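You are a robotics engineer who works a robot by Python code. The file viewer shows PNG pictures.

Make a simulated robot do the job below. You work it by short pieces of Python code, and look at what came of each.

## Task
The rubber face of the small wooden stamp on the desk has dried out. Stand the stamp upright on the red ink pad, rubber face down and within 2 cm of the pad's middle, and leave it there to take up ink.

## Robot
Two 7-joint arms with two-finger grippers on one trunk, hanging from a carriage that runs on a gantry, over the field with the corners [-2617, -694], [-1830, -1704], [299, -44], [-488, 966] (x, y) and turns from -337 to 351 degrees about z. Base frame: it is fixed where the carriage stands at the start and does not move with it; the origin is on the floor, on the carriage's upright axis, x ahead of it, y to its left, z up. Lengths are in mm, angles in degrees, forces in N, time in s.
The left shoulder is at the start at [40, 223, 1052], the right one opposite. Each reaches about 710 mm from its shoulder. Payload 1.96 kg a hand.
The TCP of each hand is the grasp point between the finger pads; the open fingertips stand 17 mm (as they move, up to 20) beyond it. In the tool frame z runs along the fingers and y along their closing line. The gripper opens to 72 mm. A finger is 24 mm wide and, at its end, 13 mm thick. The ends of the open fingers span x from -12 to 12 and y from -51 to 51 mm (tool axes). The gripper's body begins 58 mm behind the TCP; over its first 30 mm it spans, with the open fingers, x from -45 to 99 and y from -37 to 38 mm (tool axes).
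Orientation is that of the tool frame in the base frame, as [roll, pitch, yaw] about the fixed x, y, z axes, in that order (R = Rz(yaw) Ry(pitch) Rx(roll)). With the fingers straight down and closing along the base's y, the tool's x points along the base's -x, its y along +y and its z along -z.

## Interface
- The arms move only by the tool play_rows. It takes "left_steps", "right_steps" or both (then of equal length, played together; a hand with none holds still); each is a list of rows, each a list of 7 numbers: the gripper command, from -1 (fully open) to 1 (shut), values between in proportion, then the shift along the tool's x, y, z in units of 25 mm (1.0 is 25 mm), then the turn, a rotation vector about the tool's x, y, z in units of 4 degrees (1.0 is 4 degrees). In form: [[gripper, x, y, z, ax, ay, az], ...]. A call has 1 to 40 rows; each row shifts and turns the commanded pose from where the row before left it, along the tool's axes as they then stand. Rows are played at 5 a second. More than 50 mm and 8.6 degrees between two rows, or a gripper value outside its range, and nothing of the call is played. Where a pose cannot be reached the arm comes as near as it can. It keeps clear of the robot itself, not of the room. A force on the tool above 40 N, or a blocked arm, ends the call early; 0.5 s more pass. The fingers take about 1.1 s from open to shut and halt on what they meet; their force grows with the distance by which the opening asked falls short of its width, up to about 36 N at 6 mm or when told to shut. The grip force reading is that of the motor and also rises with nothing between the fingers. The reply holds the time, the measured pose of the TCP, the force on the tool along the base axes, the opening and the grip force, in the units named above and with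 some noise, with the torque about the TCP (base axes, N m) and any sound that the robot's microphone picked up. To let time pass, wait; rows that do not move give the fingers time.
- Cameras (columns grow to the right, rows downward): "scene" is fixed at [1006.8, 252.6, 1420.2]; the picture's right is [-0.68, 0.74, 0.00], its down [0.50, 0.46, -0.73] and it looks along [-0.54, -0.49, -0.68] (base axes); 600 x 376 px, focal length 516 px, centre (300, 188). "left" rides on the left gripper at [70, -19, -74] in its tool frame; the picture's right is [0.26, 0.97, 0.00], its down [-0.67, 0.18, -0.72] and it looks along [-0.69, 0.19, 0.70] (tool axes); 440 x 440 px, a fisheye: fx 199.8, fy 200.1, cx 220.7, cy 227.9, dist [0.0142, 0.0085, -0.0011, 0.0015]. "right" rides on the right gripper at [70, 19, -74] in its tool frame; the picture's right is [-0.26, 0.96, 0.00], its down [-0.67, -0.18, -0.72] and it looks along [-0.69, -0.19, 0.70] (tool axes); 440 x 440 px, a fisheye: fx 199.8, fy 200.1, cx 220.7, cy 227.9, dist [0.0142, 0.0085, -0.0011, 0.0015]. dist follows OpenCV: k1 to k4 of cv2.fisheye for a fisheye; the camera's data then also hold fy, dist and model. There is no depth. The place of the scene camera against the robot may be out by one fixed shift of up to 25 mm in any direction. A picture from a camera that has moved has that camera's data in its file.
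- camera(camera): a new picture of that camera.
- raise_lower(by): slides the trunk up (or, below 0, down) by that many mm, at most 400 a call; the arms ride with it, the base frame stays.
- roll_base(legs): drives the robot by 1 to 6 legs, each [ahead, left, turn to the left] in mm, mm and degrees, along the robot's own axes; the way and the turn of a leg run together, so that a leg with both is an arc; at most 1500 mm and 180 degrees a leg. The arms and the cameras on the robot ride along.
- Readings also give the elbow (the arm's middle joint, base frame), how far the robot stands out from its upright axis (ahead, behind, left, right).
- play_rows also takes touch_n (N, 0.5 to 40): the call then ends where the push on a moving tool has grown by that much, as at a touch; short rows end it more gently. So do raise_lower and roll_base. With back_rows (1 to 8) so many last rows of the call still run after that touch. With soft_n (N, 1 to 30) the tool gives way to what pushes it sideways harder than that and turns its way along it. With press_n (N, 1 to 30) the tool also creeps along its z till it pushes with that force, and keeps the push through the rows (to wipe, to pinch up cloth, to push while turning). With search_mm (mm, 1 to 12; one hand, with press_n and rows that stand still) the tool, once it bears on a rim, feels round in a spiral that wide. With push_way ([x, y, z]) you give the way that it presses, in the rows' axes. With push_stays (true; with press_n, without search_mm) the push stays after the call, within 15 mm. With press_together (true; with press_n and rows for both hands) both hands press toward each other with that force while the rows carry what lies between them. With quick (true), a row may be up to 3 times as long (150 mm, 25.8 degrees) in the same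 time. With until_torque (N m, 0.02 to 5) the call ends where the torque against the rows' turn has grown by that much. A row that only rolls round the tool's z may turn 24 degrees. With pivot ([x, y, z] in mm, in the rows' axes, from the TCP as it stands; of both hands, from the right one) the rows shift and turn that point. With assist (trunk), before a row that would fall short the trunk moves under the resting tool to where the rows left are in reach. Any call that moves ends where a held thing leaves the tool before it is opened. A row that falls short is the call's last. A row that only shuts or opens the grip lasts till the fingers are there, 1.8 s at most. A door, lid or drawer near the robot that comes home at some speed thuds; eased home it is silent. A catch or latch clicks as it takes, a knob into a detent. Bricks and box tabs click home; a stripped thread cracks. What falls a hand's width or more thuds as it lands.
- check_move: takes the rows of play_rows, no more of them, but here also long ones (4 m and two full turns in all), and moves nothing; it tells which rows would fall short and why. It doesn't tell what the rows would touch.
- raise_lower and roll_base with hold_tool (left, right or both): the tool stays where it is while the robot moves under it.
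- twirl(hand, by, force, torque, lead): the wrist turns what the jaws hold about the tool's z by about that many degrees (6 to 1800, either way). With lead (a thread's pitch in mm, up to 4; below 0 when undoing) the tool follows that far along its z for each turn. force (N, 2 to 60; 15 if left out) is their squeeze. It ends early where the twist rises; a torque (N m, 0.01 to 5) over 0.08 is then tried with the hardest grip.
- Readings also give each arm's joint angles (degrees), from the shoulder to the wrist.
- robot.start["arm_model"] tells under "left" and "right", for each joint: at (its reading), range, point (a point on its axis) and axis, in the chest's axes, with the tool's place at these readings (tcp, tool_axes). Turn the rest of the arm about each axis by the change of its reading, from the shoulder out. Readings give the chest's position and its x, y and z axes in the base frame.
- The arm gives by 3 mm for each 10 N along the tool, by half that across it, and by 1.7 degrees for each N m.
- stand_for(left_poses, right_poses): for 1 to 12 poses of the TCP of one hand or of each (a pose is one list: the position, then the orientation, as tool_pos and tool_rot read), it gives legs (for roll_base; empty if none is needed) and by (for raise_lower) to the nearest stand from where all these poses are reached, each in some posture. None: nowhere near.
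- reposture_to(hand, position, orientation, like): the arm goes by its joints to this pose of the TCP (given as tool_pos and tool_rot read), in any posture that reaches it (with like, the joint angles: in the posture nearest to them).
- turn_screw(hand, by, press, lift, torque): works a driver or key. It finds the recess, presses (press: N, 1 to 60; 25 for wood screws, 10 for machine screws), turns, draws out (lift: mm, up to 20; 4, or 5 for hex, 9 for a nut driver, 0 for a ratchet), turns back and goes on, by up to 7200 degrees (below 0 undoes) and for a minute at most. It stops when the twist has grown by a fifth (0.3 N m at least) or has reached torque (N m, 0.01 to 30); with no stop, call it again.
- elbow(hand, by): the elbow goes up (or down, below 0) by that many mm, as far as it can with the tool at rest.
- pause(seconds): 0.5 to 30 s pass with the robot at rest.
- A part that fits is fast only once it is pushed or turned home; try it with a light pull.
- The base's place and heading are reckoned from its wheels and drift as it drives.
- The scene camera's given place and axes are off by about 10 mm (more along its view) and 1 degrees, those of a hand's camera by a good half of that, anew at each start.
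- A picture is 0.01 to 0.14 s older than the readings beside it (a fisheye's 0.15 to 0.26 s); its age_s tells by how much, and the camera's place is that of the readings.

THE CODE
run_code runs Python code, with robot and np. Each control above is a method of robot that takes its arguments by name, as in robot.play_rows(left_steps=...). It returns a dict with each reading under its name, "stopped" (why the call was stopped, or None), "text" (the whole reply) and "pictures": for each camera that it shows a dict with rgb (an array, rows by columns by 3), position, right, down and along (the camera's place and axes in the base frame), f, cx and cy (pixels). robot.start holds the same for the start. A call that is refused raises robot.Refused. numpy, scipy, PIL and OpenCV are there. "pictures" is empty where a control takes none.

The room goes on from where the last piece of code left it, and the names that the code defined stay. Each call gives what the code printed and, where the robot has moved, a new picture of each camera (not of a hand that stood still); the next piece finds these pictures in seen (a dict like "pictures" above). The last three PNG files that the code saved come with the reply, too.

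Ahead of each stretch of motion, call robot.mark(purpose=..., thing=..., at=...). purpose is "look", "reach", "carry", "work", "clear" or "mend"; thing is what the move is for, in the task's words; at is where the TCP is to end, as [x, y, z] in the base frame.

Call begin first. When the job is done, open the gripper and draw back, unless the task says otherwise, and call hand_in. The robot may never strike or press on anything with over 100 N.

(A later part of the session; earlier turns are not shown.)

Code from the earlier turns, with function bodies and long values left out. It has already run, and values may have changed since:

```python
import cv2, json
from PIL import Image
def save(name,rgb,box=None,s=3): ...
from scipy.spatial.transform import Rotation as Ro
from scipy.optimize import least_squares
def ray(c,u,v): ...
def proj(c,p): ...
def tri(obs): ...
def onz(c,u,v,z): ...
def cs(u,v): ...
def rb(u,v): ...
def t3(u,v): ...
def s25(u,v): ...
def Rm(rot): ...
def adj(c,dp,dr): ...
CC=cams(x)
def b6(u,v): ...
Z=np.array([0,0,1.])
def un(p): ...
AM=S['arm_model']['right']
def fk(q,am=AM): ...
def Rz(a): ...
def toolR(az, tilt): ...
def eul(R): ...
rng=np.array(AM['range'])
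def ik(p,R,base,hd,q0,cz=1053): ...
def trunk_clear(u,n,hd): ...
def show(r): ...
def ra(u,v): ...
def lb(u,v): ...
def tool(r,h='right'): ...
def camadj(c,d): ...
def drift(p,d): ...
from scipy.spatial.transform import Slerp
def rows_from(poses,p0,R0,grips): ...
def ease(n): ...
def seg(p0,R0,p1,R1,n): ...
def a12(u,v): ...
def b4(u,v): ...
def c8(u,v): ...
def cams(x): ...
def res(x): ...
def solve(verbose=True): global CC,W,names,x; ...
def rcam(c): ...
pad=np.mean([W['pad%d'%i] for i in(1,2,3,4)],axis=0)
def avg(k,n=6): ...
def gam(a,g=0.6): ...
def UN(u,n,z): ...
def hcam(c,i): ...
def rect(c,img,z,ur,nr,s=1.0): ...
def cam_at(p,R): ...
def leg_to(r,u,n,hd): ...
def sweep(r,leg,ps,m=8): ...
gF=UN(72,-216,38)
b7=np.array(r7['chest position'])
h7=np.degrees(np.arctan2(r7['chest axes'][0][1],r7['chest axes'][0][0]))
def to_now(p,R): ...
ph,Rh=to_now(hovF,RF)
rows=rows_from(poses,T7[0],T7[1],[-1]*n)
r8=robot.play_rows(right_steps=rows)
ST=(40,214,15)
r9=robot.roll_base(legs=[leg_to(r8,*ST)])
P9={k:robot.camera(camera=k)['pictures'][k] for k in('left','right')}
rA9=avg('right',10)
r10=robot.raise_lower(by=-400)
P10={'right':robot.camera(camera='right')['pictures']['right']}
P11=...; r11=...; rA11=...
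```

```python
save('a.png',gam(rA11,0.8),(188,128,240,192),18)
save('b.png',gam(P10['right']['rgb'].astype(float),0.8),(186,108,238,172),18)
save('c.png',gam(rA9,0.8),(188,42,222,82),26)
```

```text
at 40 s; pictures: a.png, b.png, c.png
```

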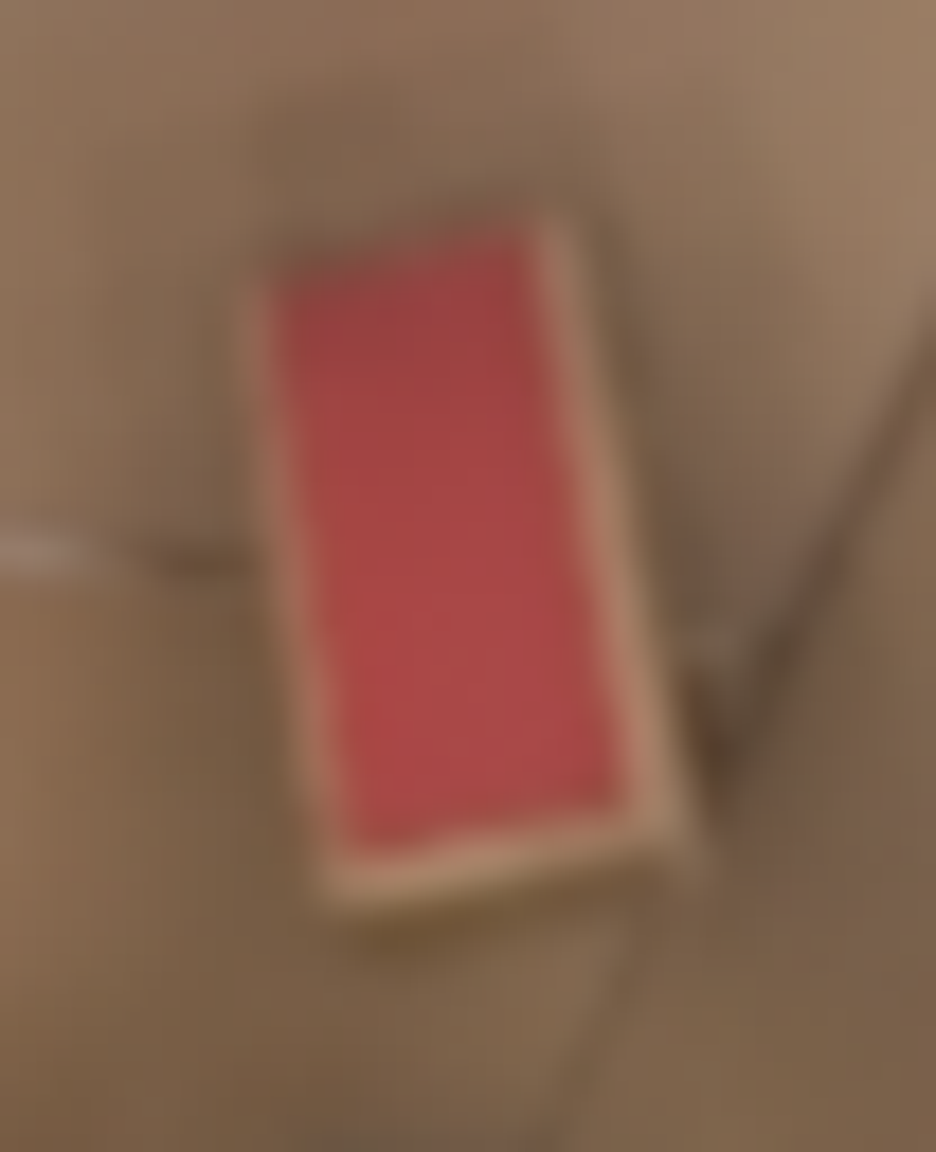

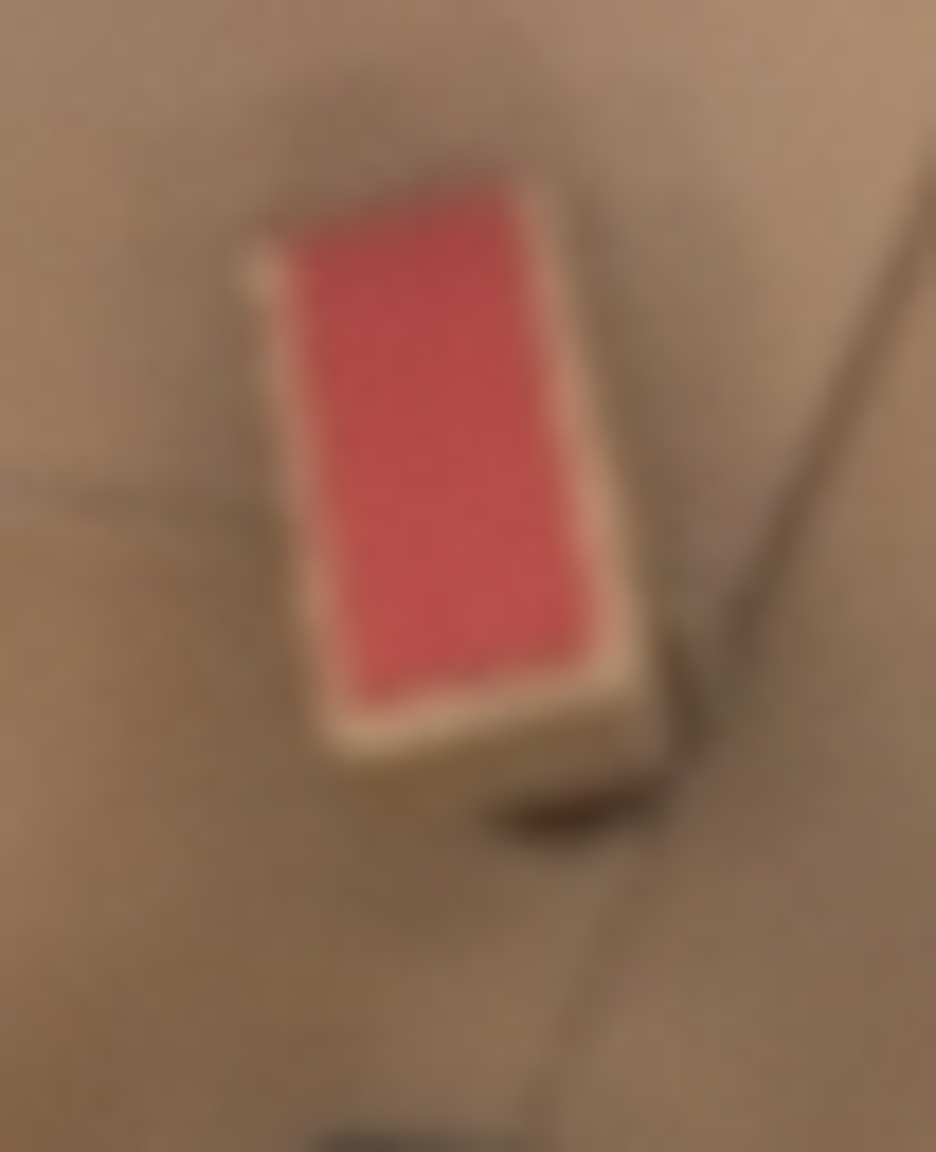

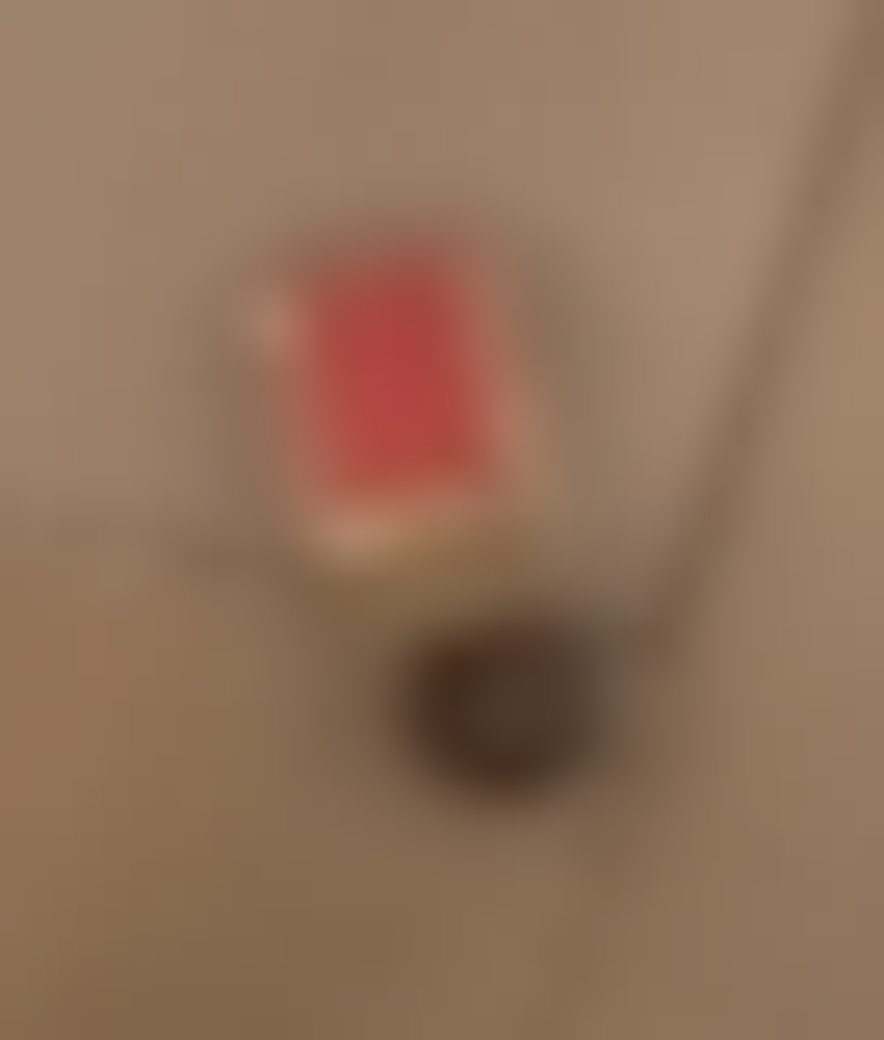

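```python
cA,cB,cC=rcam(P11['right']),rcam(P10['right']),rcam(P9['right'])
fa=lambda u,v:(188+u/18,128+v/18); fb=lambda u,v:(186+u/18,108+v/18); fc=lambda u,v:(188+u/26,42+v/26)
def sframe(az,phi):
    h=Rz(az)@np.array([1.,0,0]); f=np.radians(phi)
    s=-h*np.cos(f)-Z*np.sin(f); l=Z*np.cos(f)-h*np.sin(f); w=np.cross(-Z,h)   # w = the tool's y
    return l,w,s
def sp(v,l_,w_,s_):
    l,w,s=sframe(v[3],v[4]); return v[:3]+l_*l+w_*w+s_*s
obs=[(cA,(-1,-1),fa(268,280)),(cA,(-1,1),fa(535,212)),(cA,(1,-1),fa(352,868)),(cA,(1,1),fa(640,812)),
(cB,(-1,-1),fb(288,238)),(cB,(-1,1),fb(520,172)),(cB,(1,-1),fb(358,712)),(cB,(1,1),fb(605,660))]
def rs(v):
    r=[]
    for c,(a,b),uv in obs: r+=list((proj(c,sp(v,a*v[5],b*v[6],0))-uv)/0.6)
    r+=list((proj(cC,sp(v,0,0,0))-fc(395,375))/0.6)+list((proj(cC,sp(v,0,0,55))-fc(505,700))/0.6)
    r+=[(v[4]-18)/2,(v[2]-29.7)/3]
    return r
f=least_squares(rs,np.r_[UN(72,-215,30),158,18,23,10]); vS=f.x; print(vS,un(vS[:3]),f.cost,np.round(f.fun,1))
print('knob',un(sp(vS,0,0,55)))
for nme,a,b in[('cab low corner',(782,770),(680,286)),('handle',(225,1055),(460,272))]:
    p,e=tri([(cA,*t3(*a)),(cC,*t3(*b))]); print(nme,un(p),e)
print('leg',un(onz(cA,*t3(615,580),0)),un(onz(cA,*t3(655,582),0)))
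RF=toolR(vS[3],20); tipc=sp(vS,-4,0,10); gF=tipc-19*RF[:,2]
print('grasp',gF,un(gF),'tip',tipc)
for b in[(-45,38,-58),(-45,-38,-58),(-45,20,-88),(-45,38,-88),(-43,-25,-118),(-43,-25,-173),(12,0,20),(-12,0,20),(99,19,-58)]: print(b,un(gF+RF@np.array(b)))
```

```text
[ 190.44 -124.04   27.12  157.82   18.61   24.78   10.3 ] [  73.71 -214.99   27.12] 2.891558661441398 [ 0.  -0.4  0.1  0.3 -0.3  0.3 -0.5  0.   0.  -0.3  0.2  0.7 -0.4  0.2 -0.  -0.1  1.1 -1.   1.  -0.3  0.3 -0.9]
knob [  99.63 -260.21    9.57]
cab low corner [ 156.35 -281.63  138.1 ] [1.42 1.42]
handle [ -50.19 -241.12  253.84] [18.91 18.91]
leg [  94.11 -333.76    0.  ] [ 119.47 -331.24    0.  ]
grasp [ 192.02 -124.68   38.  ] [  74.55 -216.47   38.  ] tip [ 198.04 -127.13   20.14]
(-45, 38, -58) [ 118.68 -217.04  107.89]
(-45, -38, -58) [  52.75 -254.84  107.89]
(-45, 20, -88) [  97.97 -217.09  136.08]
(-45, 38, -88) [ 113.58 -208.14  136.08]
(-43, -25, -118) [  52.89 -228.94  163.59]
(-43, -25, -173) [  43.53 -212.62  215.27]
(12, 0, 20) [  72.35 -212.62   15.1 ]
(-12, 0, 20) [  83.56 -232.18   23.31]
(99, 19, -58) [  34.9  -109.1    58.64]
at 40 s; pictures: none, as the robot has not moved
```

```python
def bez(B,n,R0,R1,r_end=0.8,r_start=0.0):
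    t=np.linspace(0,1,400)[:,None]
    cur=(1-t)**3*B[0]+3*t*(1-t)**2*B[1]+3*t*t*(1-t)*B[2]+t**3*B[3]
    sl=np.concatenate([[0],np.cumsum(np.linalg.norm(np.diff(cur,axis=0),axis=1))]); S_=Slerp([0,1],Ro.from_matrix([R0,R1])); o=[]
    for i,s in enumerate(ease(n)):
        a=np.clip(((i+1)/n-r_start)/(r_end-r_start),0,1); a=a*a*(3-2*a)
        o.append((np.array([np.interp(s*sl[-1],sl,cur[:,k]) for k in range(3)]),S_(a).as_matrix()))
    return o
def G(w): return 1-2*w/72
M9=Rz(np.degrees(np.arctan2(r11['chest axes'][0][1],r11['chest axes'][0][0]))-h7)
T11=tool(r11)
pc=np.array(r11['chest position'])+M9@(ph-b7); print('commanded about',pc,'measured',T11[0])
p0=T11[0]
poses=bez([p0,p0+(gF-p0)*0.3,gF-70*RF[:,2],gF],11,T11[1],RF)
rows=rows_from(poses,p0,T11[1],[G(54)]*11)
ck=robot.check_move(right_steps=rows); print(ck['text'])
if ck['text'].startswith('every'):
    robot.mark(purpose="mend",thing="the fallen wooden stamp",at=[float(v) for v in gF])
    r12=robot.play_rows(right_steps=rows); show(r12); print(gF,eul(RF))
    P12={'right':robot.camera(camera='right')['pictures']['right']}; rA12=avg('right',6)
    def overlay(img,c,v,box,s,name):
        im=Image.fromarray(gam(img,0.8).astype(np.uint8)).crop(box); im=np.array(im.resize((int(im.width*s),int(im.height*s)),Image.BICUBIC))
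        for a in(-1,1):
            for b in(-1,1):
                for p in(sp(v,a*24.8,b*10.3,0),sp(v,a*26,b*12,19)):
                    q=(proj(c,p)-box[:2])*s; cv2.circle(im,(int(q[0]),int(q[1])),4,(0,255,0),-1)
        q=(proj(c,sp(v,0,0,55))-box[:2])*s; cv2.circle(im,(int(q[0]),int(q[1])),6,(0,255,255),-1)
        Image.fromarray(im).save(name)
    overlay(rA12,rcam(P12['right']),vS,(120,110,340,320),5,'a.png')
```

```text
commanded about [102.44 -67.54 175.4 ] measured [100.8 -63.3 176.1]
every row is in reach
stopped None
time_s 42.6
right_tool_pos [191.7, -125.1, 37.7]
right_tool_rot [179.8, 20.2, 157.6]
right_wrist_force [-0.5, -0.6, 0.2]
right_moment [0.0, -0.02, -0.02]
right_width 53.9
right_finger_force 0.0
right_joint angles [37.3, 15.7, -2.9, 49.4, -3.6, 28.7, 32.8]
right_elbow [152.5, -37.5, 465.1]
left_tool_pos [210.6, 401.9, 566.5]
robot x, y, heading [-97.0, 196.1, 16.8]
chest position [-95.2, 196.2, 682.4]
EXTRA right joints allow a turn about the tool's z of [270.0, -360.0]
[ 192.02 -124.68   38.  ] [180.    20.   157.82]
at 43 s; pictures: scene, right, a.png
```

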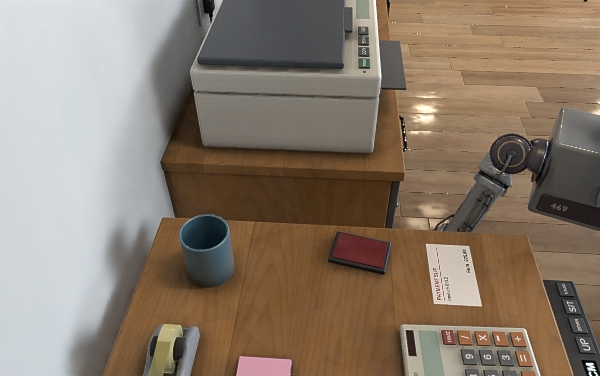

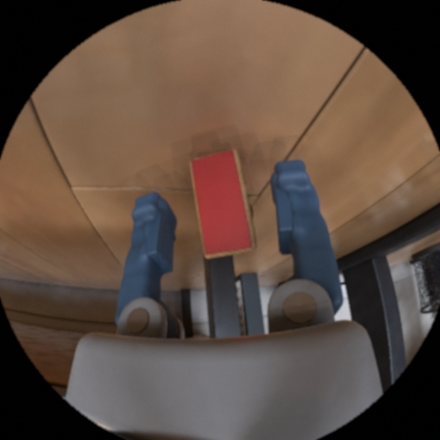

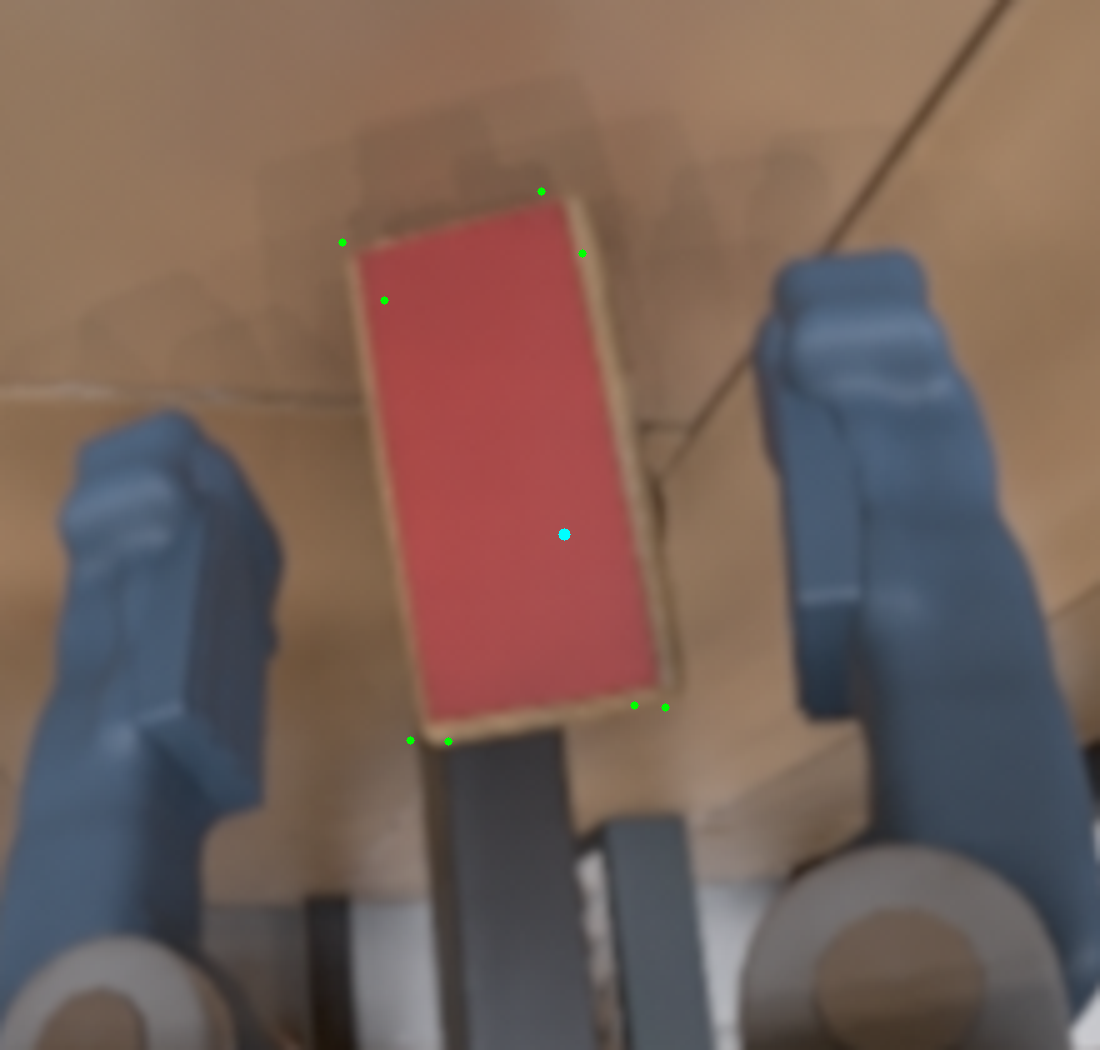

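```python
cD=rcam(P12['right']); fd=lambda u,v:(120+u/5,110+v/5)
obs+=[(cD,(-1,-1),fd(358,257)),(cD,(-1,1),fd(565,201)),(cD,(1,-1),fd(428,724)),(cD,(1,1),fd(660,686))]
f=least_squares(rs,vS); vS=f.x; print(vS,f.cost,np.round(f.fun,1))
T12=tool(r12); l_,w_,s_=sframe(vS[3],vS[4])
for b in[(0,0,19),(12,0,19),(-12,0,19),(0,0,0)]:
    d=T12[0]+T12[1]@np.array(b)-vS[:3]; print(b,'l,w,s',np.array([d@l_,d@w_,d@s_]))
```

```text
[ 192.23 -123.36   26.56  158.43   20.21   23.67   10.76] 27.858881445474818 [ 1.4  1.   2.4  1.3  1.4 -0.4  2.  -1.   1.2  1.   2.3  1.6  1.1  0.   2.3 -0.6 -1.4 -1.2 -1.3 -0.2 -0.9  0.3 -1.9  0.5  2.1 -0.6  2.  -0.5  1.1 -1. ]
(0, 0, 19) l,w,s [-3.96 -1.84  8.61]
(12, 0, 19) l,w,s [-11.74  -1.68  -0.53]
(-12, 0, 19) l,w,s [ 3.82 -2.01 17.74]
(0, 0, 0) l,w,s [10.51 -1.81 -3.71]
at 43 s; pictures: none, as the robot has not moved
```

```python
gF2=gF+3*s_+1.3*w_
rows=rows_from([(gF2,RF)],gF,RF,[G(40)])+[[G(20),0,0,0,0,0,0],[G(20),0,0,0,0,0,0]]
r13=robot.play_rows(right_steps=rows); show(r13)
P13={'right':robot.camera(camera='right')['pictures']['right']}; rA13=avg('right',6)
overlay(rA13,rcam(P13['right']),vS,(120,110,340,320),5,'a.png')
```

```text
stopped None
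time_s 44.0
right_tool_pos [194.2, -124.4, 36.0]
right_tool_rot [179.8, 20.2, 157.6]
right_wrist_force [0.3, -1.0, 0.3]
right_moment [-0.01, -0.03, 0.02]
right_width 25.8
right_finger_force 28.1
right_joint angles [36.9, 15.8, -2.9, 48.0, -3.7, 27.6, 32.9]
right_elbow [153.8, -35.4, 463.1]
left_tool_pos [210.6, 401.9, 566.5]
robot x, y, heading [-97.0, 196.1, 16.8]
chest position [-95.2, 196.2, 682.4]
EXTRA left_mean force [-0.02, -0.64, -0.2]
EXTRA right_mean force [0.19, 0.38, 0.14]
EXTRA right joints allow a turn about the tool's z of [270.0, -360.0]
at 44 s; pictures: scene, right, a.png
```

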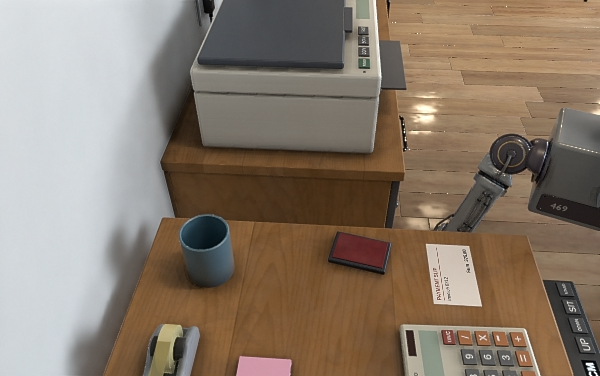

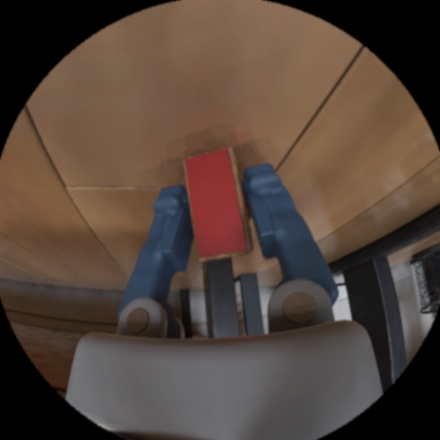

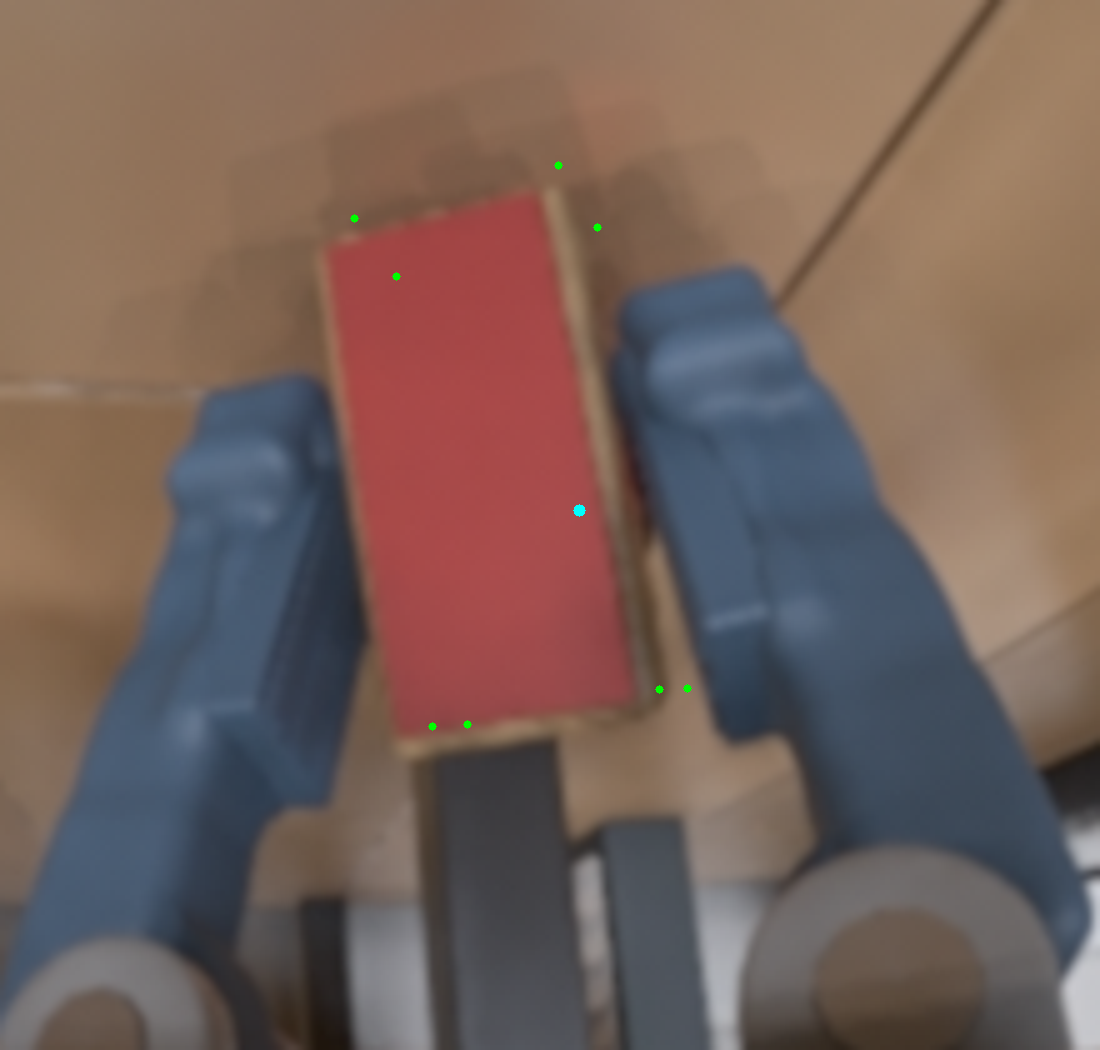

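```python
import itertools,time
boxes=[((-2000,3000),(-2000,-778),(0,3000)),((-500,122),(-692,-335),(0,965)),((-900,175),(-778,-245),(0,760)),((300,1800),(-736,-57),(700,737)),
((388,472),(-664,-580),(0,832)),((535,850),(-700,-595),(0,810)),((495,637),(-315,-122),(0,765))]
def bdist(p):
    q=un(p); return min(np.linalg.norm([max(b[i][0]-q[i],0,q[i]-b[i][1]) for i in range(3)]) for b in boxes)
def armclear(k):
    d=[]
    for a,b,r in[(k[1],k[3],62),(k[3],k[4],55),(k[4],k[5],52)]:
        d+= [bdist(a+(b-a)*s)-r for s in(0,0.33,0.66,1)]
    return min(d)
def ikq(p,R,b,hd,q0,cz):
    B=Rz(hd);pl=B.T@(p-np.array([b[0],b[1],cz]));Rl=B.T@R;q=q0.copy();ax=np.array(AM['axis']);ax=ax/np.linalg.norm(ax,axis=1)[:,None];PT=np.array(AM['point']);at=np.array(AM['at'])
    for it in range(25):
        Rc=np.eye(3);t=np.zeros(3);K=[];A=[]
        Rs=Ro.from_rotvec(ax*np.radians(q-at)[:,None]).as_matrix()
        for i in range(7):
            K.append(Rc@PT[i]+t);A.append(Rc@ax[i]);t=Rc@(PT[i]-Rs[i]@PT[i])+t;Rc=Rc@Rs[i]
        tp=Rc@np.array(AM['tcp'])+t;tR=Rc@np.array(AM['tool_axes']).T;K=np.array(K);A=np.array(A)
        e=np.r_[pl-tp,Ro.from_matrix(Rl@tR.T).as_rotvec()*200]
        if np.linalg.norm(e)<0.5 and it>3:break
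        J=np.vstack([np.cross(A,tp-K).T,A.T*200]);Ji=J.T@np.linalg.inv(J@J.T+np.eye(6)*30)
        m=np.maximum(0,25-(q-rng[:,0]))-np.maximum(0,25-(rng[:,1]-q))
        dq=np.degrees(Ji@e)+((np.eye(7)-Ji@J)@m*0.4 if it<8 else 0);dq*=min(1,25/np.abs(dq).max());q=np.clip(q+dq,rng[:,0],rng[:,1])
    return q,np.linalg.norm(e),[B@k+np.array([b[0],b[1],cz]) for k in K]
def seq(u,n,az,az2):
    d=UN(u,n,773);pl=np.array([pad[0],pad[1],775])
    return [(d+[0,0,70],toolR(az,20)),(d,toolR(az,20)),(d,toolR(az,-25)),(d,toolR(az,-65)),(d+[0,0,80],toolR(az,-45)),((d+pl)/2+[0,0,90],toolR((az+az2)/2,0)),(pl+[0,0,40],toolR(az2,43)),(pl,toolR(az2,43))]
t0=time.time();out=[]
for (u,n,az) in[(410,-490,218),(420,-480,190),(440,-480,240),(400,-130,116),(450,-480,38),(440,-360,130)]:
  for az2 in(120,140,290):
    if az2==290 and az<200: continue
    for su,sn in[(50,0),(130,-20),(195,-50),(50,-120),(150,-140)]:
      for hd in(-15,15):
        for cz in(1060,1150):
            q=np.array([130.,5,0,95,0,-30,0]);m=[];c=[];b=UN(su,sn,0)
            for p,R in seq(u,n,az,az2):
                q,e,k=ikq(p,R,b,hd,q,cz);m.append(min(np.min(q-rng[:,0]),np.min(rng[:,1]-q),q[3]-25)-e);c.append(armclear(k))
                if m[-1]<0:break
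            if min(m)>0: out.append((round(min(m),1),round(min(c)),u,n,az,az2,su,sn,hd,cz))
print(time.time()-t0,len(out))
for o in sorted(out,reverse=True)[:30]:print(o)
```

```text
5.4812846183776855 19
(np.float64(11.5), -31, 450, -480, 38, 140, 130, -20, 15, 1060)
(np.float64(11.5), -31, 450, -480, 38, 120, 130, -20, 15, 1060)
(np.float64(10.0), 55, 410, -490, 218, 290, 195, -50, 15, 1060)
(np.float64(7.6), 2, 450, -480, 38, 120, 195, -50, 15, 1060)
(np.float64(6.5), 55, 410, -490, 218, 120, 195, -50, 15, 1060)
(np.float64(6.1), 40, 450, -480, 38, 120, 195, -50, 15, 1150)
(np.float64(5.2), 13, 440, -360, 130, 140, 130, -20, 15, 1060)
(np.float64(4.4), 2, 450, -480, 38, 140, 195, -50, 15, 1060)
(np.float64(3.6), 13, 440, -360, 130, 120, 130, -20, 15, 1060)
(np.float64(3.5), 13, 440, -360, 130, 120, 195, -50, 15, 1060)
(np.float64(3.4), 40, 450, -480, 38, 140, 195, -50, 15, 1150)
(np.float64(2.4), 55, 440, -480, 240, 290, 195, -50, 15, 1060)
(np.float64(2.4), 55, 440, -480, 240, 140, 195, -50, 15, 1060)
(np.float64(2.4), 55, 440, -480, 240, 120, 195, -50, 15, 1060)
(np.float64(2.4), 13, 440, -360, 130, 120, 195, -50, 15, 1150)
(np.float64(2.2), 13, 440, -360, 130, 140, 195, -50, 15, 1060)
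(np.float64(2.1), 55, 410, -490, 218, 140, 195, -50, 15, 1060)
(np.float64(1.8), 13, 440, -360, 130, 140, 195, -50, 15, 1150)
(np.float64(1.0), 32, 410, -490, 218, 290, 150, -140, 15, 1060)
at 44 s; pictures: none, as the robot has not moved
```

```python
t0=time.time();out=[]
for (u,n,az) in[(390,-490,218),(420,-485,218),(400,-490,205),(400,-480,232)]:
  for az2 in(116,130,295,280):
    for su,sn in[(195,-20),(195,-60),(195,-100),(160,-50),(160,-90)]:
      for hd in(5,20,35):
        for cz in(1010,1060,1110):
            q=np.array([130.,5,0,95,0,-30,0]);m=[];c=[];b=UN(su,sn,0)
            for p,R in seq(u,n,az,az2):
                q,e,k=ikq(p,R,b,hd,q,cz);m.append(min(np.min(q-rng[:,0]),np.min(rng[:,1]-q),q[3]-25)-e);c.append(armclear(k))
                if m[-1]<0:break
            if min(m)>0 and min(c)>35: out.append((float(round(min(m),1)),round(min(c)),u,n,az,az2,su,sn,hd,cz,round(trunk_clear(su,sn,hd))))
print(time.time()-t0,len(out))
out.sort(reverse=True)
for o in out[:15]:print(o)
print()
for o in [o for o in out if o[5]<200][:10]:print(o)
```

```text
17.80160117149353 211
(16.9, 57, 390, -490, 218, 295, 195, -20, 20, 1060, 177)
(16.9, 57, 390, -490, 218, 280, 195, -20, 20, 1060, 177)
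(15.5, 57, 400, -480, 232, 295, 195, -20, 20, 1110, 177)
(15.5, 57, 400, -480, 232, 280, 195, -20, 20, 1110, 177)
(14.6, 57, 400, -480, 232, 116, 195, -20, 20, 1110, 177)
(13.7, 54, 420, -485, 218, 295, 195, -60, 20, 1060, 139)
(13.4, 54, 420, -485, 218, 280, 195, -60, 20, 1060, 139)
(13.3, 36, 390, -490, 218, 295, 160, -90, 20, 1060, 100)
(13.3, 36, 390, -490, 218, 280, 160, -90, 20, 1060, 100)
(13.1, 57, 390, -490, 218, 295, 195, -60, 20, 1110, 139)
(13.1, 57, 390, -490, 218, 280, 195, -60, 20, 1110, 139)
(12.9, 57, 400, -480, 232, 130, 195, -20, 20, 1110, 177)
(12.7, 57, 420, -485, 218, 116, 160, -50, 35, 1110, 142)
(12.5, 48, 420, -485, 218, 295, 195, -20, 20, 1010, 177)
(12.3, 57, 420, -485, 218, 280, 160, -50, 35, 1110, 142)

(14.6, 57, 400, -480, 232, 116, 195, -20, 20, 1110, 177)
(12.9, 57, 400, -480, 232, 130, 195, -20, 20, 1110, 177)
(12.7, 57, 420, -485, 218, 116, 160, -50, 35, 1110, 142)
(12.0, 57, 390, -490, 218, 116, 195, -20, 20, 1060, 177)
(11.5, 57, 400, -480, 232, 116, 195, -20, 20, 1060, 177)
(10.4, 57, 420, -485, 218, 116, 195, -20, 20, 1060, 177)
(10.3, 57, 400, -480, 232, 116, 160, -50, 35, 1110, 142)
(10.1, 57, 390, -490, 218, 116, 160, -50, 35, 1110, 142)
(9.9, 51, 390, -490, 218, 116, 160, -50, 20, 1060, 138)
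(9.7, 51, 400, -480, 232, 116, 160, -50, 20, 1060, 138)
at 44 s; pictures: none, as the robot has not moved
```

```python
hov2=UN(40,-112,190)
robot.mark(purpose="mend",thing="the fallen wooden stamp, back to the desk",at=[float(v) for v in UN(400,-485,773)])
poses=bez([gF2,gF2-70*RF[:,2],hov2+(gF2-hov2)*0.3,hov2],9,RF,RF)
r14=robot.play_rows(right_steps=rows_from(poses,gF2,RF,[G(20)]*9)); show(r14)
def redquad(img):
    a=np.asarray(img,float); m=((a[...,0]>1.9*a[...,1])&(a[...,0]>1.7*a[...,2])&(a[...,0]>70)).astype(np.uint8)
    m[:120]=0;m[300:]=0;m[:,:150]=0;m[:,290:]=0
    nn,lab,st,ce=cv2.connectedComponentsWithStats(m); i=1+np.argmax(st[1:,4]); return st[i],ce[i]
print(redquad(rA13),redquad(avg('right',3)))
```

```text
stopped None
time_s 46.4
right_tool_pos [100.4, -63.7, 190.2]
right_tool_rot [179.8, 20.2, 157.6]
right_wrist_force [-0.1, 0.2, -0.6]
right_moment [0.04, 0.0, 0.03]
right_width 25.8
right_finger_force 27.8
right_joint angles [64.5, 16.9, 2.7, 115.2, 8.4, 67.9, 30.8]
right_elbow [237.0, -14.1, 548.0]
left_tool_pos [210.6, 401.9, 566.5]
robot x, y, heading [-97.0, 196.1, 16.8]
chest position [-95.2, 196.1, 681.9]
EXTRA right joints allow a turn about the tool's z of [240.0, -270.0]
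(array([ 185,  149,   62,  108, 4759], dtype=int32), array([214.68, 203.73])) (array([ 186,  149,   60,  108, 4713], dtype=int32), array([214.69, 203.67]))
at 46 s; pictures: scene, right
```

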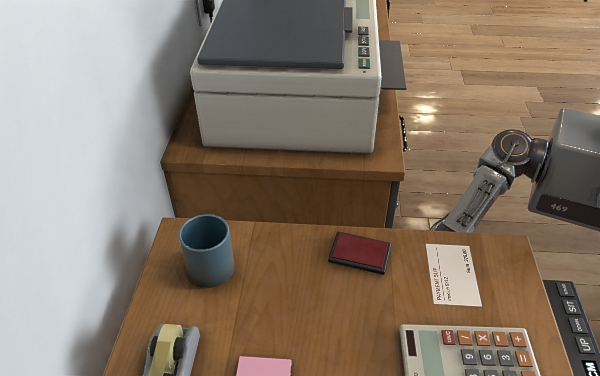

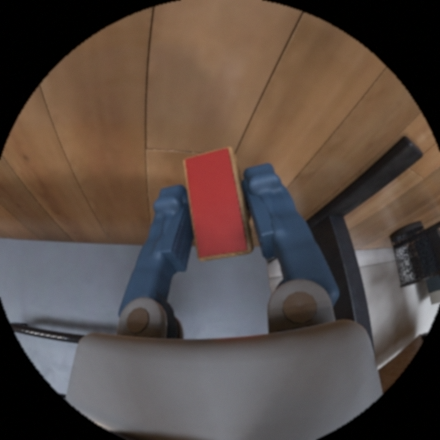

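```python
r15=robot.raise_lower(by=400); show(r15); print(redquad(avg('right',3)))
T15=tool(r15); b15=np.array(r15['chest position']); h15=np.degrees(np.arctan2(r15['chest axes'][0][1],r15['chest axes'][0][0]))
up=UN(255,-205,880); Ru=toolR(185,20)
p0=T15[0]; n=14
poses=bez([p0,p0+UN(50,-25,110),up-UN(85,-45,50),up],n,T15[1],Ru,1.0,0.2)
rowsU=rows_from(poses,p0,T15[1],[G(20)]*n)
print(robot.check_move(right_steps=rowsU)['text'])
q=np.array(r15['right_joint angles'])
T13=tool(r13)
held=[T13[1].T@(sp(vS,*a)-T13[0]) for a in[(0,0,68),(-12,0,55),(-25,12,0),(-25,-12,19),(-25,12,19)]]+[np.array(a) for a in[(99,19,-70),(-45,38,-58),(-45,-38,-58)]]
for p,R in poses:
    q,e,k=ikq(p,R,b15,h15,q,b15[2]); print(un(p).round(),q.round(),round(e,1),'arm',round(armclear(k)),'hand',round(min(bdist(p+R@a) for a in held)))
ST2=(195,-25,20); leg2=leg_to(r15,*ST2); print(leg2); sweep(r15,leg2,[up,up+Ru@np.array([99,19,-70]),r15['left_tool_pos']])
```

```text
stopped None
time_s 51.7
right_tool_pos [100.3, -63.2, 589.3]
right_tool_rot [179.8, 20.2, 157.6]
right_wrist_force [-0.1, -0.1, -0.1]
right_moment [0.03, 0.02, 0.02]
right_width 25.8
right_finger_force 27.6
right_joint angles [64.2, 16.7, 2.9, 114.7, 8.7, 67.8, 31.1]
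right_elbow [233.5, -13.5, 950.5]
left_tool_pos [209.6, 401.6, 966.4]
robot x, y, heading [-97.0, 196.1, 16.8]
chest position [-95.7, 197.7, 1083.4]
(array([ 186,  149,   61,  108, 4718], dtype=int32), array([214.77, 204.06]))
right hand would fall short: row 7, 8, 9, 10 (row 7: joint 4 at its end (1 is at the shoulder); short by 16.0 mm and 1.0 degrees; another posture of the arm reaches the last pose; with assist the robot looks for a place from which the rows are in reach)
[  42. -113.  594.] [ 65.  17.   2. 116.   8.  68.  31.] 0.0 arm 112 hand 79
[  49. -116.  608.] [ 69.  17.   1. 119.   8.  68.  31.] 0.0 arm 114 hand 76
[  59. -120.  629.] [ 74.  17.   0. 124.   9.  67.  31.] 0.0 arm 118 hand 72
[  73. -126.  655.] [ 82.  16.  -3. 130.   8.  66.  31.] 0.0 arm 127 hand 66
[  89. -133.  686.] [ 90.  11.  -8. 136.   1.  64.  28.] 0.0 arm 132 hand 61
[ 109. -141.  718.] [100.   8. -14. 141.  -9.  59.  19.] 0.0 arm 143 hand 55
[ 130. -149.  751.] [111.   6. -19. 144. -14.  52.  11.] 7.5 arm 154 hand 48
[ 153. -158.  783.] [123.   4. -22. 144. -15.  42.   6.] 23.6 arm 149 hand 46
[ 177. -168.  812.] [132.   2. -23. 144. -15.  32.   3.] 20.5 arm 150 hand 59
[ 200. -178.  837.] [140.   0. -24. 144. -15.  22.   1.] 0.4 arm 149 hand 69
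[ 221. -188.  856.] [145.   0. -24. 141. -14.  14.  -1.] 0.0 arm 146 hand 84
[ 239. -197.  870.] [147.   0. -23. 137. -14.   8.  -3.] 0.0 arm 145 hand 96
[ 251. -203.  877.] [148.   0. -23. 134. -14.   4.  -4.] 0.0 arm 146 hand 101
[ 255. -205.  880.] [148.   0. -23. 133. -14.   3.  -4.] 0.0 arm 146 hand 103
[220.51977210635133, -175.96164941765286, 3.1999999999999993]
0.0 [ 46. 215.] [[255.0, -205.0, 880.0], [167.0, -125.0, 912.0], [412.0, 187.0, 966.0]]
0.12 [ 64. 184.] [[276.0, -234.0, 880.0], [187.0, -155.0, 912.0], [430.0, 160.0, 966.0]]
0.25 [ 82. 154.] [[297.0, -263.0, 880.0], [208.0, -184.0, 912.0], [449.0, 132.0, 966.0]]
0.38 [100. 124.] [[318.0, -291.0, 880.0], [229.0, -214.0, 912.0], [467.0, 104.0, 966.0]]
0.5 [119.  94.] [[339.0, -320.0, 880.0], [249.0, -243.0, 912.0], [486.0, 77.0, 966.0]]
0.62 [138.  64.] [[361.0, -348.0, 880.0], [270.0, -272.0, 912.0], [505.0, 49.0, 966.0]]
0.75 [157.  34.] [[383.0, -376.0, 880.0], [292.0, -301.0, 912.0], [524.0, 22.0, 966.0]]
0.88 [176.   5.] [[405.0, -405.0, 880.0], [313.0, -329.0, 912.0], [543.0, -5.0, 966.0]]
1.0 [195. -25.] [[427.0, -432.0, 880.0], [335.0, -358.0, 912.0], [562.0, -32.0, 966.0]]
at 52 s; pictures: scene, right, left
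```

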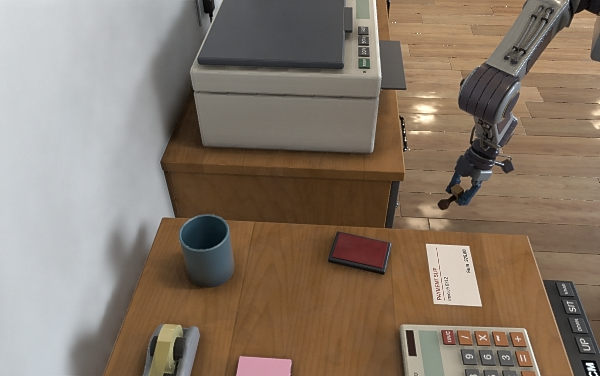

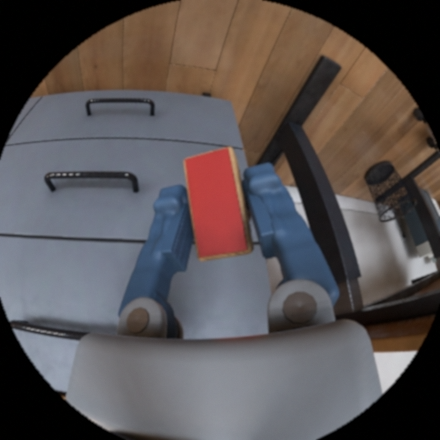

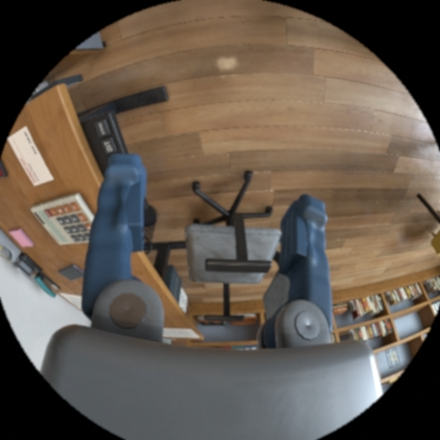

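```python
Ru=toolR(190,2); up=UN(255,-200,880)
poses=bez([p0,p0+UN(75,-20,100),up-UN(60,-35,70),up],n,T15[1],Ru,0.75,0.0)
rowsU=rows_from(poses,p0,T15[1],[G(20)]*n)
ck=robot.check_move(right_steps=rowsU); print(ck['text'])
q=np.array(r15['right_joint angles']); ok=True
for p,R in poses:
    q,e,k=ikq(p,R,b15,h15,q,b15[2]); hc=min(bdist(p+R@a) for a in held); print(un(p).round(),q.round(),round(e,1),'arm',round(armclear(k)),'hand',round(hc)); ok&=hc>35 and armclear(k)>35
if ok and ck['text'].startswith('every'):
    r16=robot.play_rows(right_steps=rowsU); show(r16); print(redquad(avg('right',3)))
    leg2=leg_to(r16,*ST2); sweep(r16,leg2,[r16['right_tool_pos'],r16['right_elbow']])
```

```text
every row is in reach
[  43. -112.  594.] [ 66.  15.   1. 116.   7.  67.  31.] 0.0 arm 113 hand 80
[  52. -115.  606.] [ 70.  12.  -3. 119.   4.  65.  30.] 0.0 arm 112 hand 80
[  66. -119.  624.] [ 75.   6.  -9. 123.  -3.  62.  28.] 0.0 arm 113 hand 78
[  83. -124.  648.] [ 82.   1. -16. 128. -14.  57.  21.] 0.0 arm 113 hand 75
[ 103. -131.  676.] [ 90.  -1. -21. 132. -23.  49.  10.] 0.0 arm 113 hand 65
[ 125. -139.  706.] [101.  -1. -24. 135. -26.  39.   2.] 0.0 arm 120 hand 56
[ 147. -148.  737.] [111.  -2. -26. 136. -26.  27.  -2.] 0.0 arm 134 hand 61
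[ 170. -157.  769.] [121.  -3. -27. 135. -24.  15.  -5.] 0.0 arm 136 hand 72
[ 191. -167.  798.] [130.  -3. -26. 133. -22.   3.  -7.] 0.0 arm 132 hand 67
[ 211. -177.  825.] [136.  -2. -25. 130. -20.  -7.  -7.] 0.0 arm 133 hand 59
[ 229. -185.  848.] [140.  -2. -24. 127. -18. -14.  -6.] 0.0 arm 139 hand 67
[ 243. -193.  865.] [143.  -1. -23. 124. -16. -19.  -6.] 0.0 arm 147 hand 79
[ 252. -198.  876.] [144.  -0. -23. 122. -15. -22.  -5.] 0.0 arm 153 hand 89
[ 255. -200.  880.] [145.   0. -22. 121. -14. -24.  -6.] 0.0 arm 155 hand 92
stopped None
time_s 55.0
right_tool_pos [323.6, 0.4, 881.0]
right_tool_rot [-179.9, 1.9, -169.7]
right_wrist_force [-0.5, 0.6, -0.8]
right_moment [-0.01, -0.03, -0.01]
right_width 25.8
right_finger_force 27.4
right_joint angles [140.0, -10.0, -32.3, 120.4, -29.9, -22.4, -0.7]
right_elbow [179.1, 80.4, 1268.2]
left_tool_pos [210.0, 402.1, 967.8]
robot x, y, heading [-97.0, 196.1, 16.8]
chest position [-95.7, 197.8, 1083.5]
EXTRA right joints allow a turn about the tool's z of [180.0, -170.0]
(array([ 185,  149,   60,  116, 4926], dtype=int32), array([213.73, 205.04]))
0.0 [ 46. 215.] [[255.0, -199.0, 881.0], [191.0, -47.0, 1268.0]]
0.12 [ 64. 184.] [[276.0, -228.0, 881.0], [210.0, -76.0, 1268.0]]
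0.25 [ 82. 154.] [[297.0, -257.0, 881.0], [230.0, -106.0, 1268.0]]
0.38 [101. 124.] [[318.0, -285.0, 881.0], [250.0, -135.0, 1268.0]]
0.5 [119.  94.] [[339.0, -314.0, 881.0], [271.0, -164.0, 1268.0]]
0.62 [138.  64.] [[361.0, -342.0, 881.0], [291.0, -193.0, 1268.0]]
0.75 [157.  34.] [[383.0, -370.0, 881.0], [312.0, -221.0, 1268.0]]
0.88 [176.   5.] [[405.0, -398.0, 881.0], [333.0, -250.0, 1268.0]]
1.0 [195. -25.] [[427.0, -426.0, 881.0], [354.0, -278.0, 1268.0]]
at 55 s; pictures: scene, right
```

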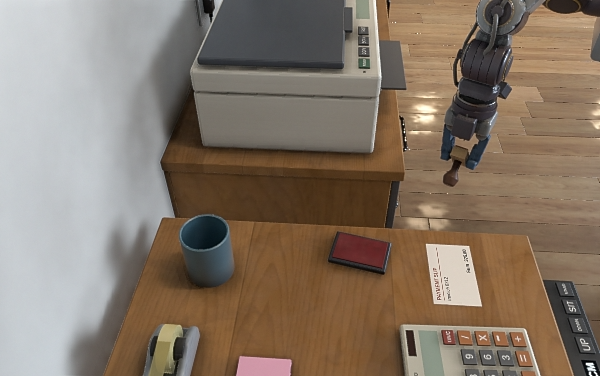

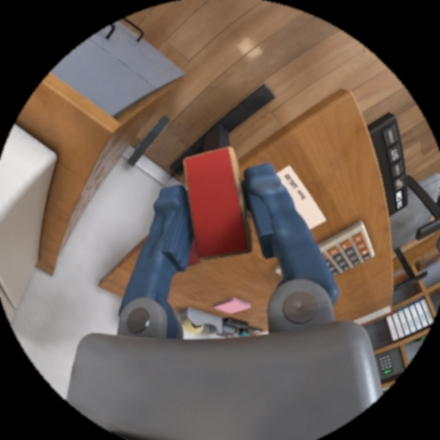

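```python
r17=robot.roll_base(legs=[leg2]); show(r17)
P17={k:robot.camera(camera=k)['pictures'][k] for k in('scene','left','right')}; rA17=avg('right',6); sA17=avg('scene',4); lA17=avg('left',6)
T17=tool(r17); b17=np.array(r17['chest position']); h17=np.degrees(np.arctan2(r17['chest axes'][0][1],r17['chest axes'][0][0])); print(un(b17),h17,un(T17[0]))
def dots(img,c,ps,box,s,name,g=0.9):
    im=Image.fromarray(gam(np.asarray(img,float),g).astype(np.uint8)).crop(box); im=np.array(im.resize((int(im.width*s),int(im.height*s)),Image.BICUBIC))
    for p in ps:
        q=(proj(c,p)-box[:2])*s; cv2.circle(im,(int(q[0]),int(q[1])),3,(0,255,0),-1)
    Image.fromarray(im).save(name)
ref=[W[k] for k in('pad1','pad2','pad3','pad4','slipA','slipB','slipC','slipD','pinkA','pinkB','deskW','mugrim')]
dots(rA17,rcam(P17['right']),ref,(0,0,440,300),3.4,'a.png')
dots(lA17,hcam(P17['left'],1),ref,(0,0,250,250),5,'b.png')
dots(sA17,CC['s'],[T17[0]+T17[1]@np.array(a) for a in[(-12,26,20),(-12,-26,20)]]+[T17[0]+T17[1]@a for a in held[:5]],(250,150,400,290),8,'c.png')
```

```text
stopped None
time_s 57.2
right_tool_pos [602.6, -72.8, 880.7]
right_tool_rot [-179.9, 2.0, -166.7]
right_wrist_force [1.1, 0.0, 0.0]
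right_moment [0.01, 0.0, 0.02]
right_width 25.8
right_finger_force 27.7
right_joint angles [140.0, -10.0, -32.3, 120.4, -29.9, -22.4, -0.7]
right_elbow [447.4, 1.9, 1267.3]
left_tool_pos [466.8, 323.4, 968.3]
robot x, y, heading [174.6, 101.2, 20.3]
chest position [172.8, 101.1, 1082.9]
[ 198.41  -26.72 1082.9 ] 20.102055461397175 [ 430.04 -428.36  880.7 ]
at 57 s; pictures: scene, right, left, a.png, b.png, c.png
```

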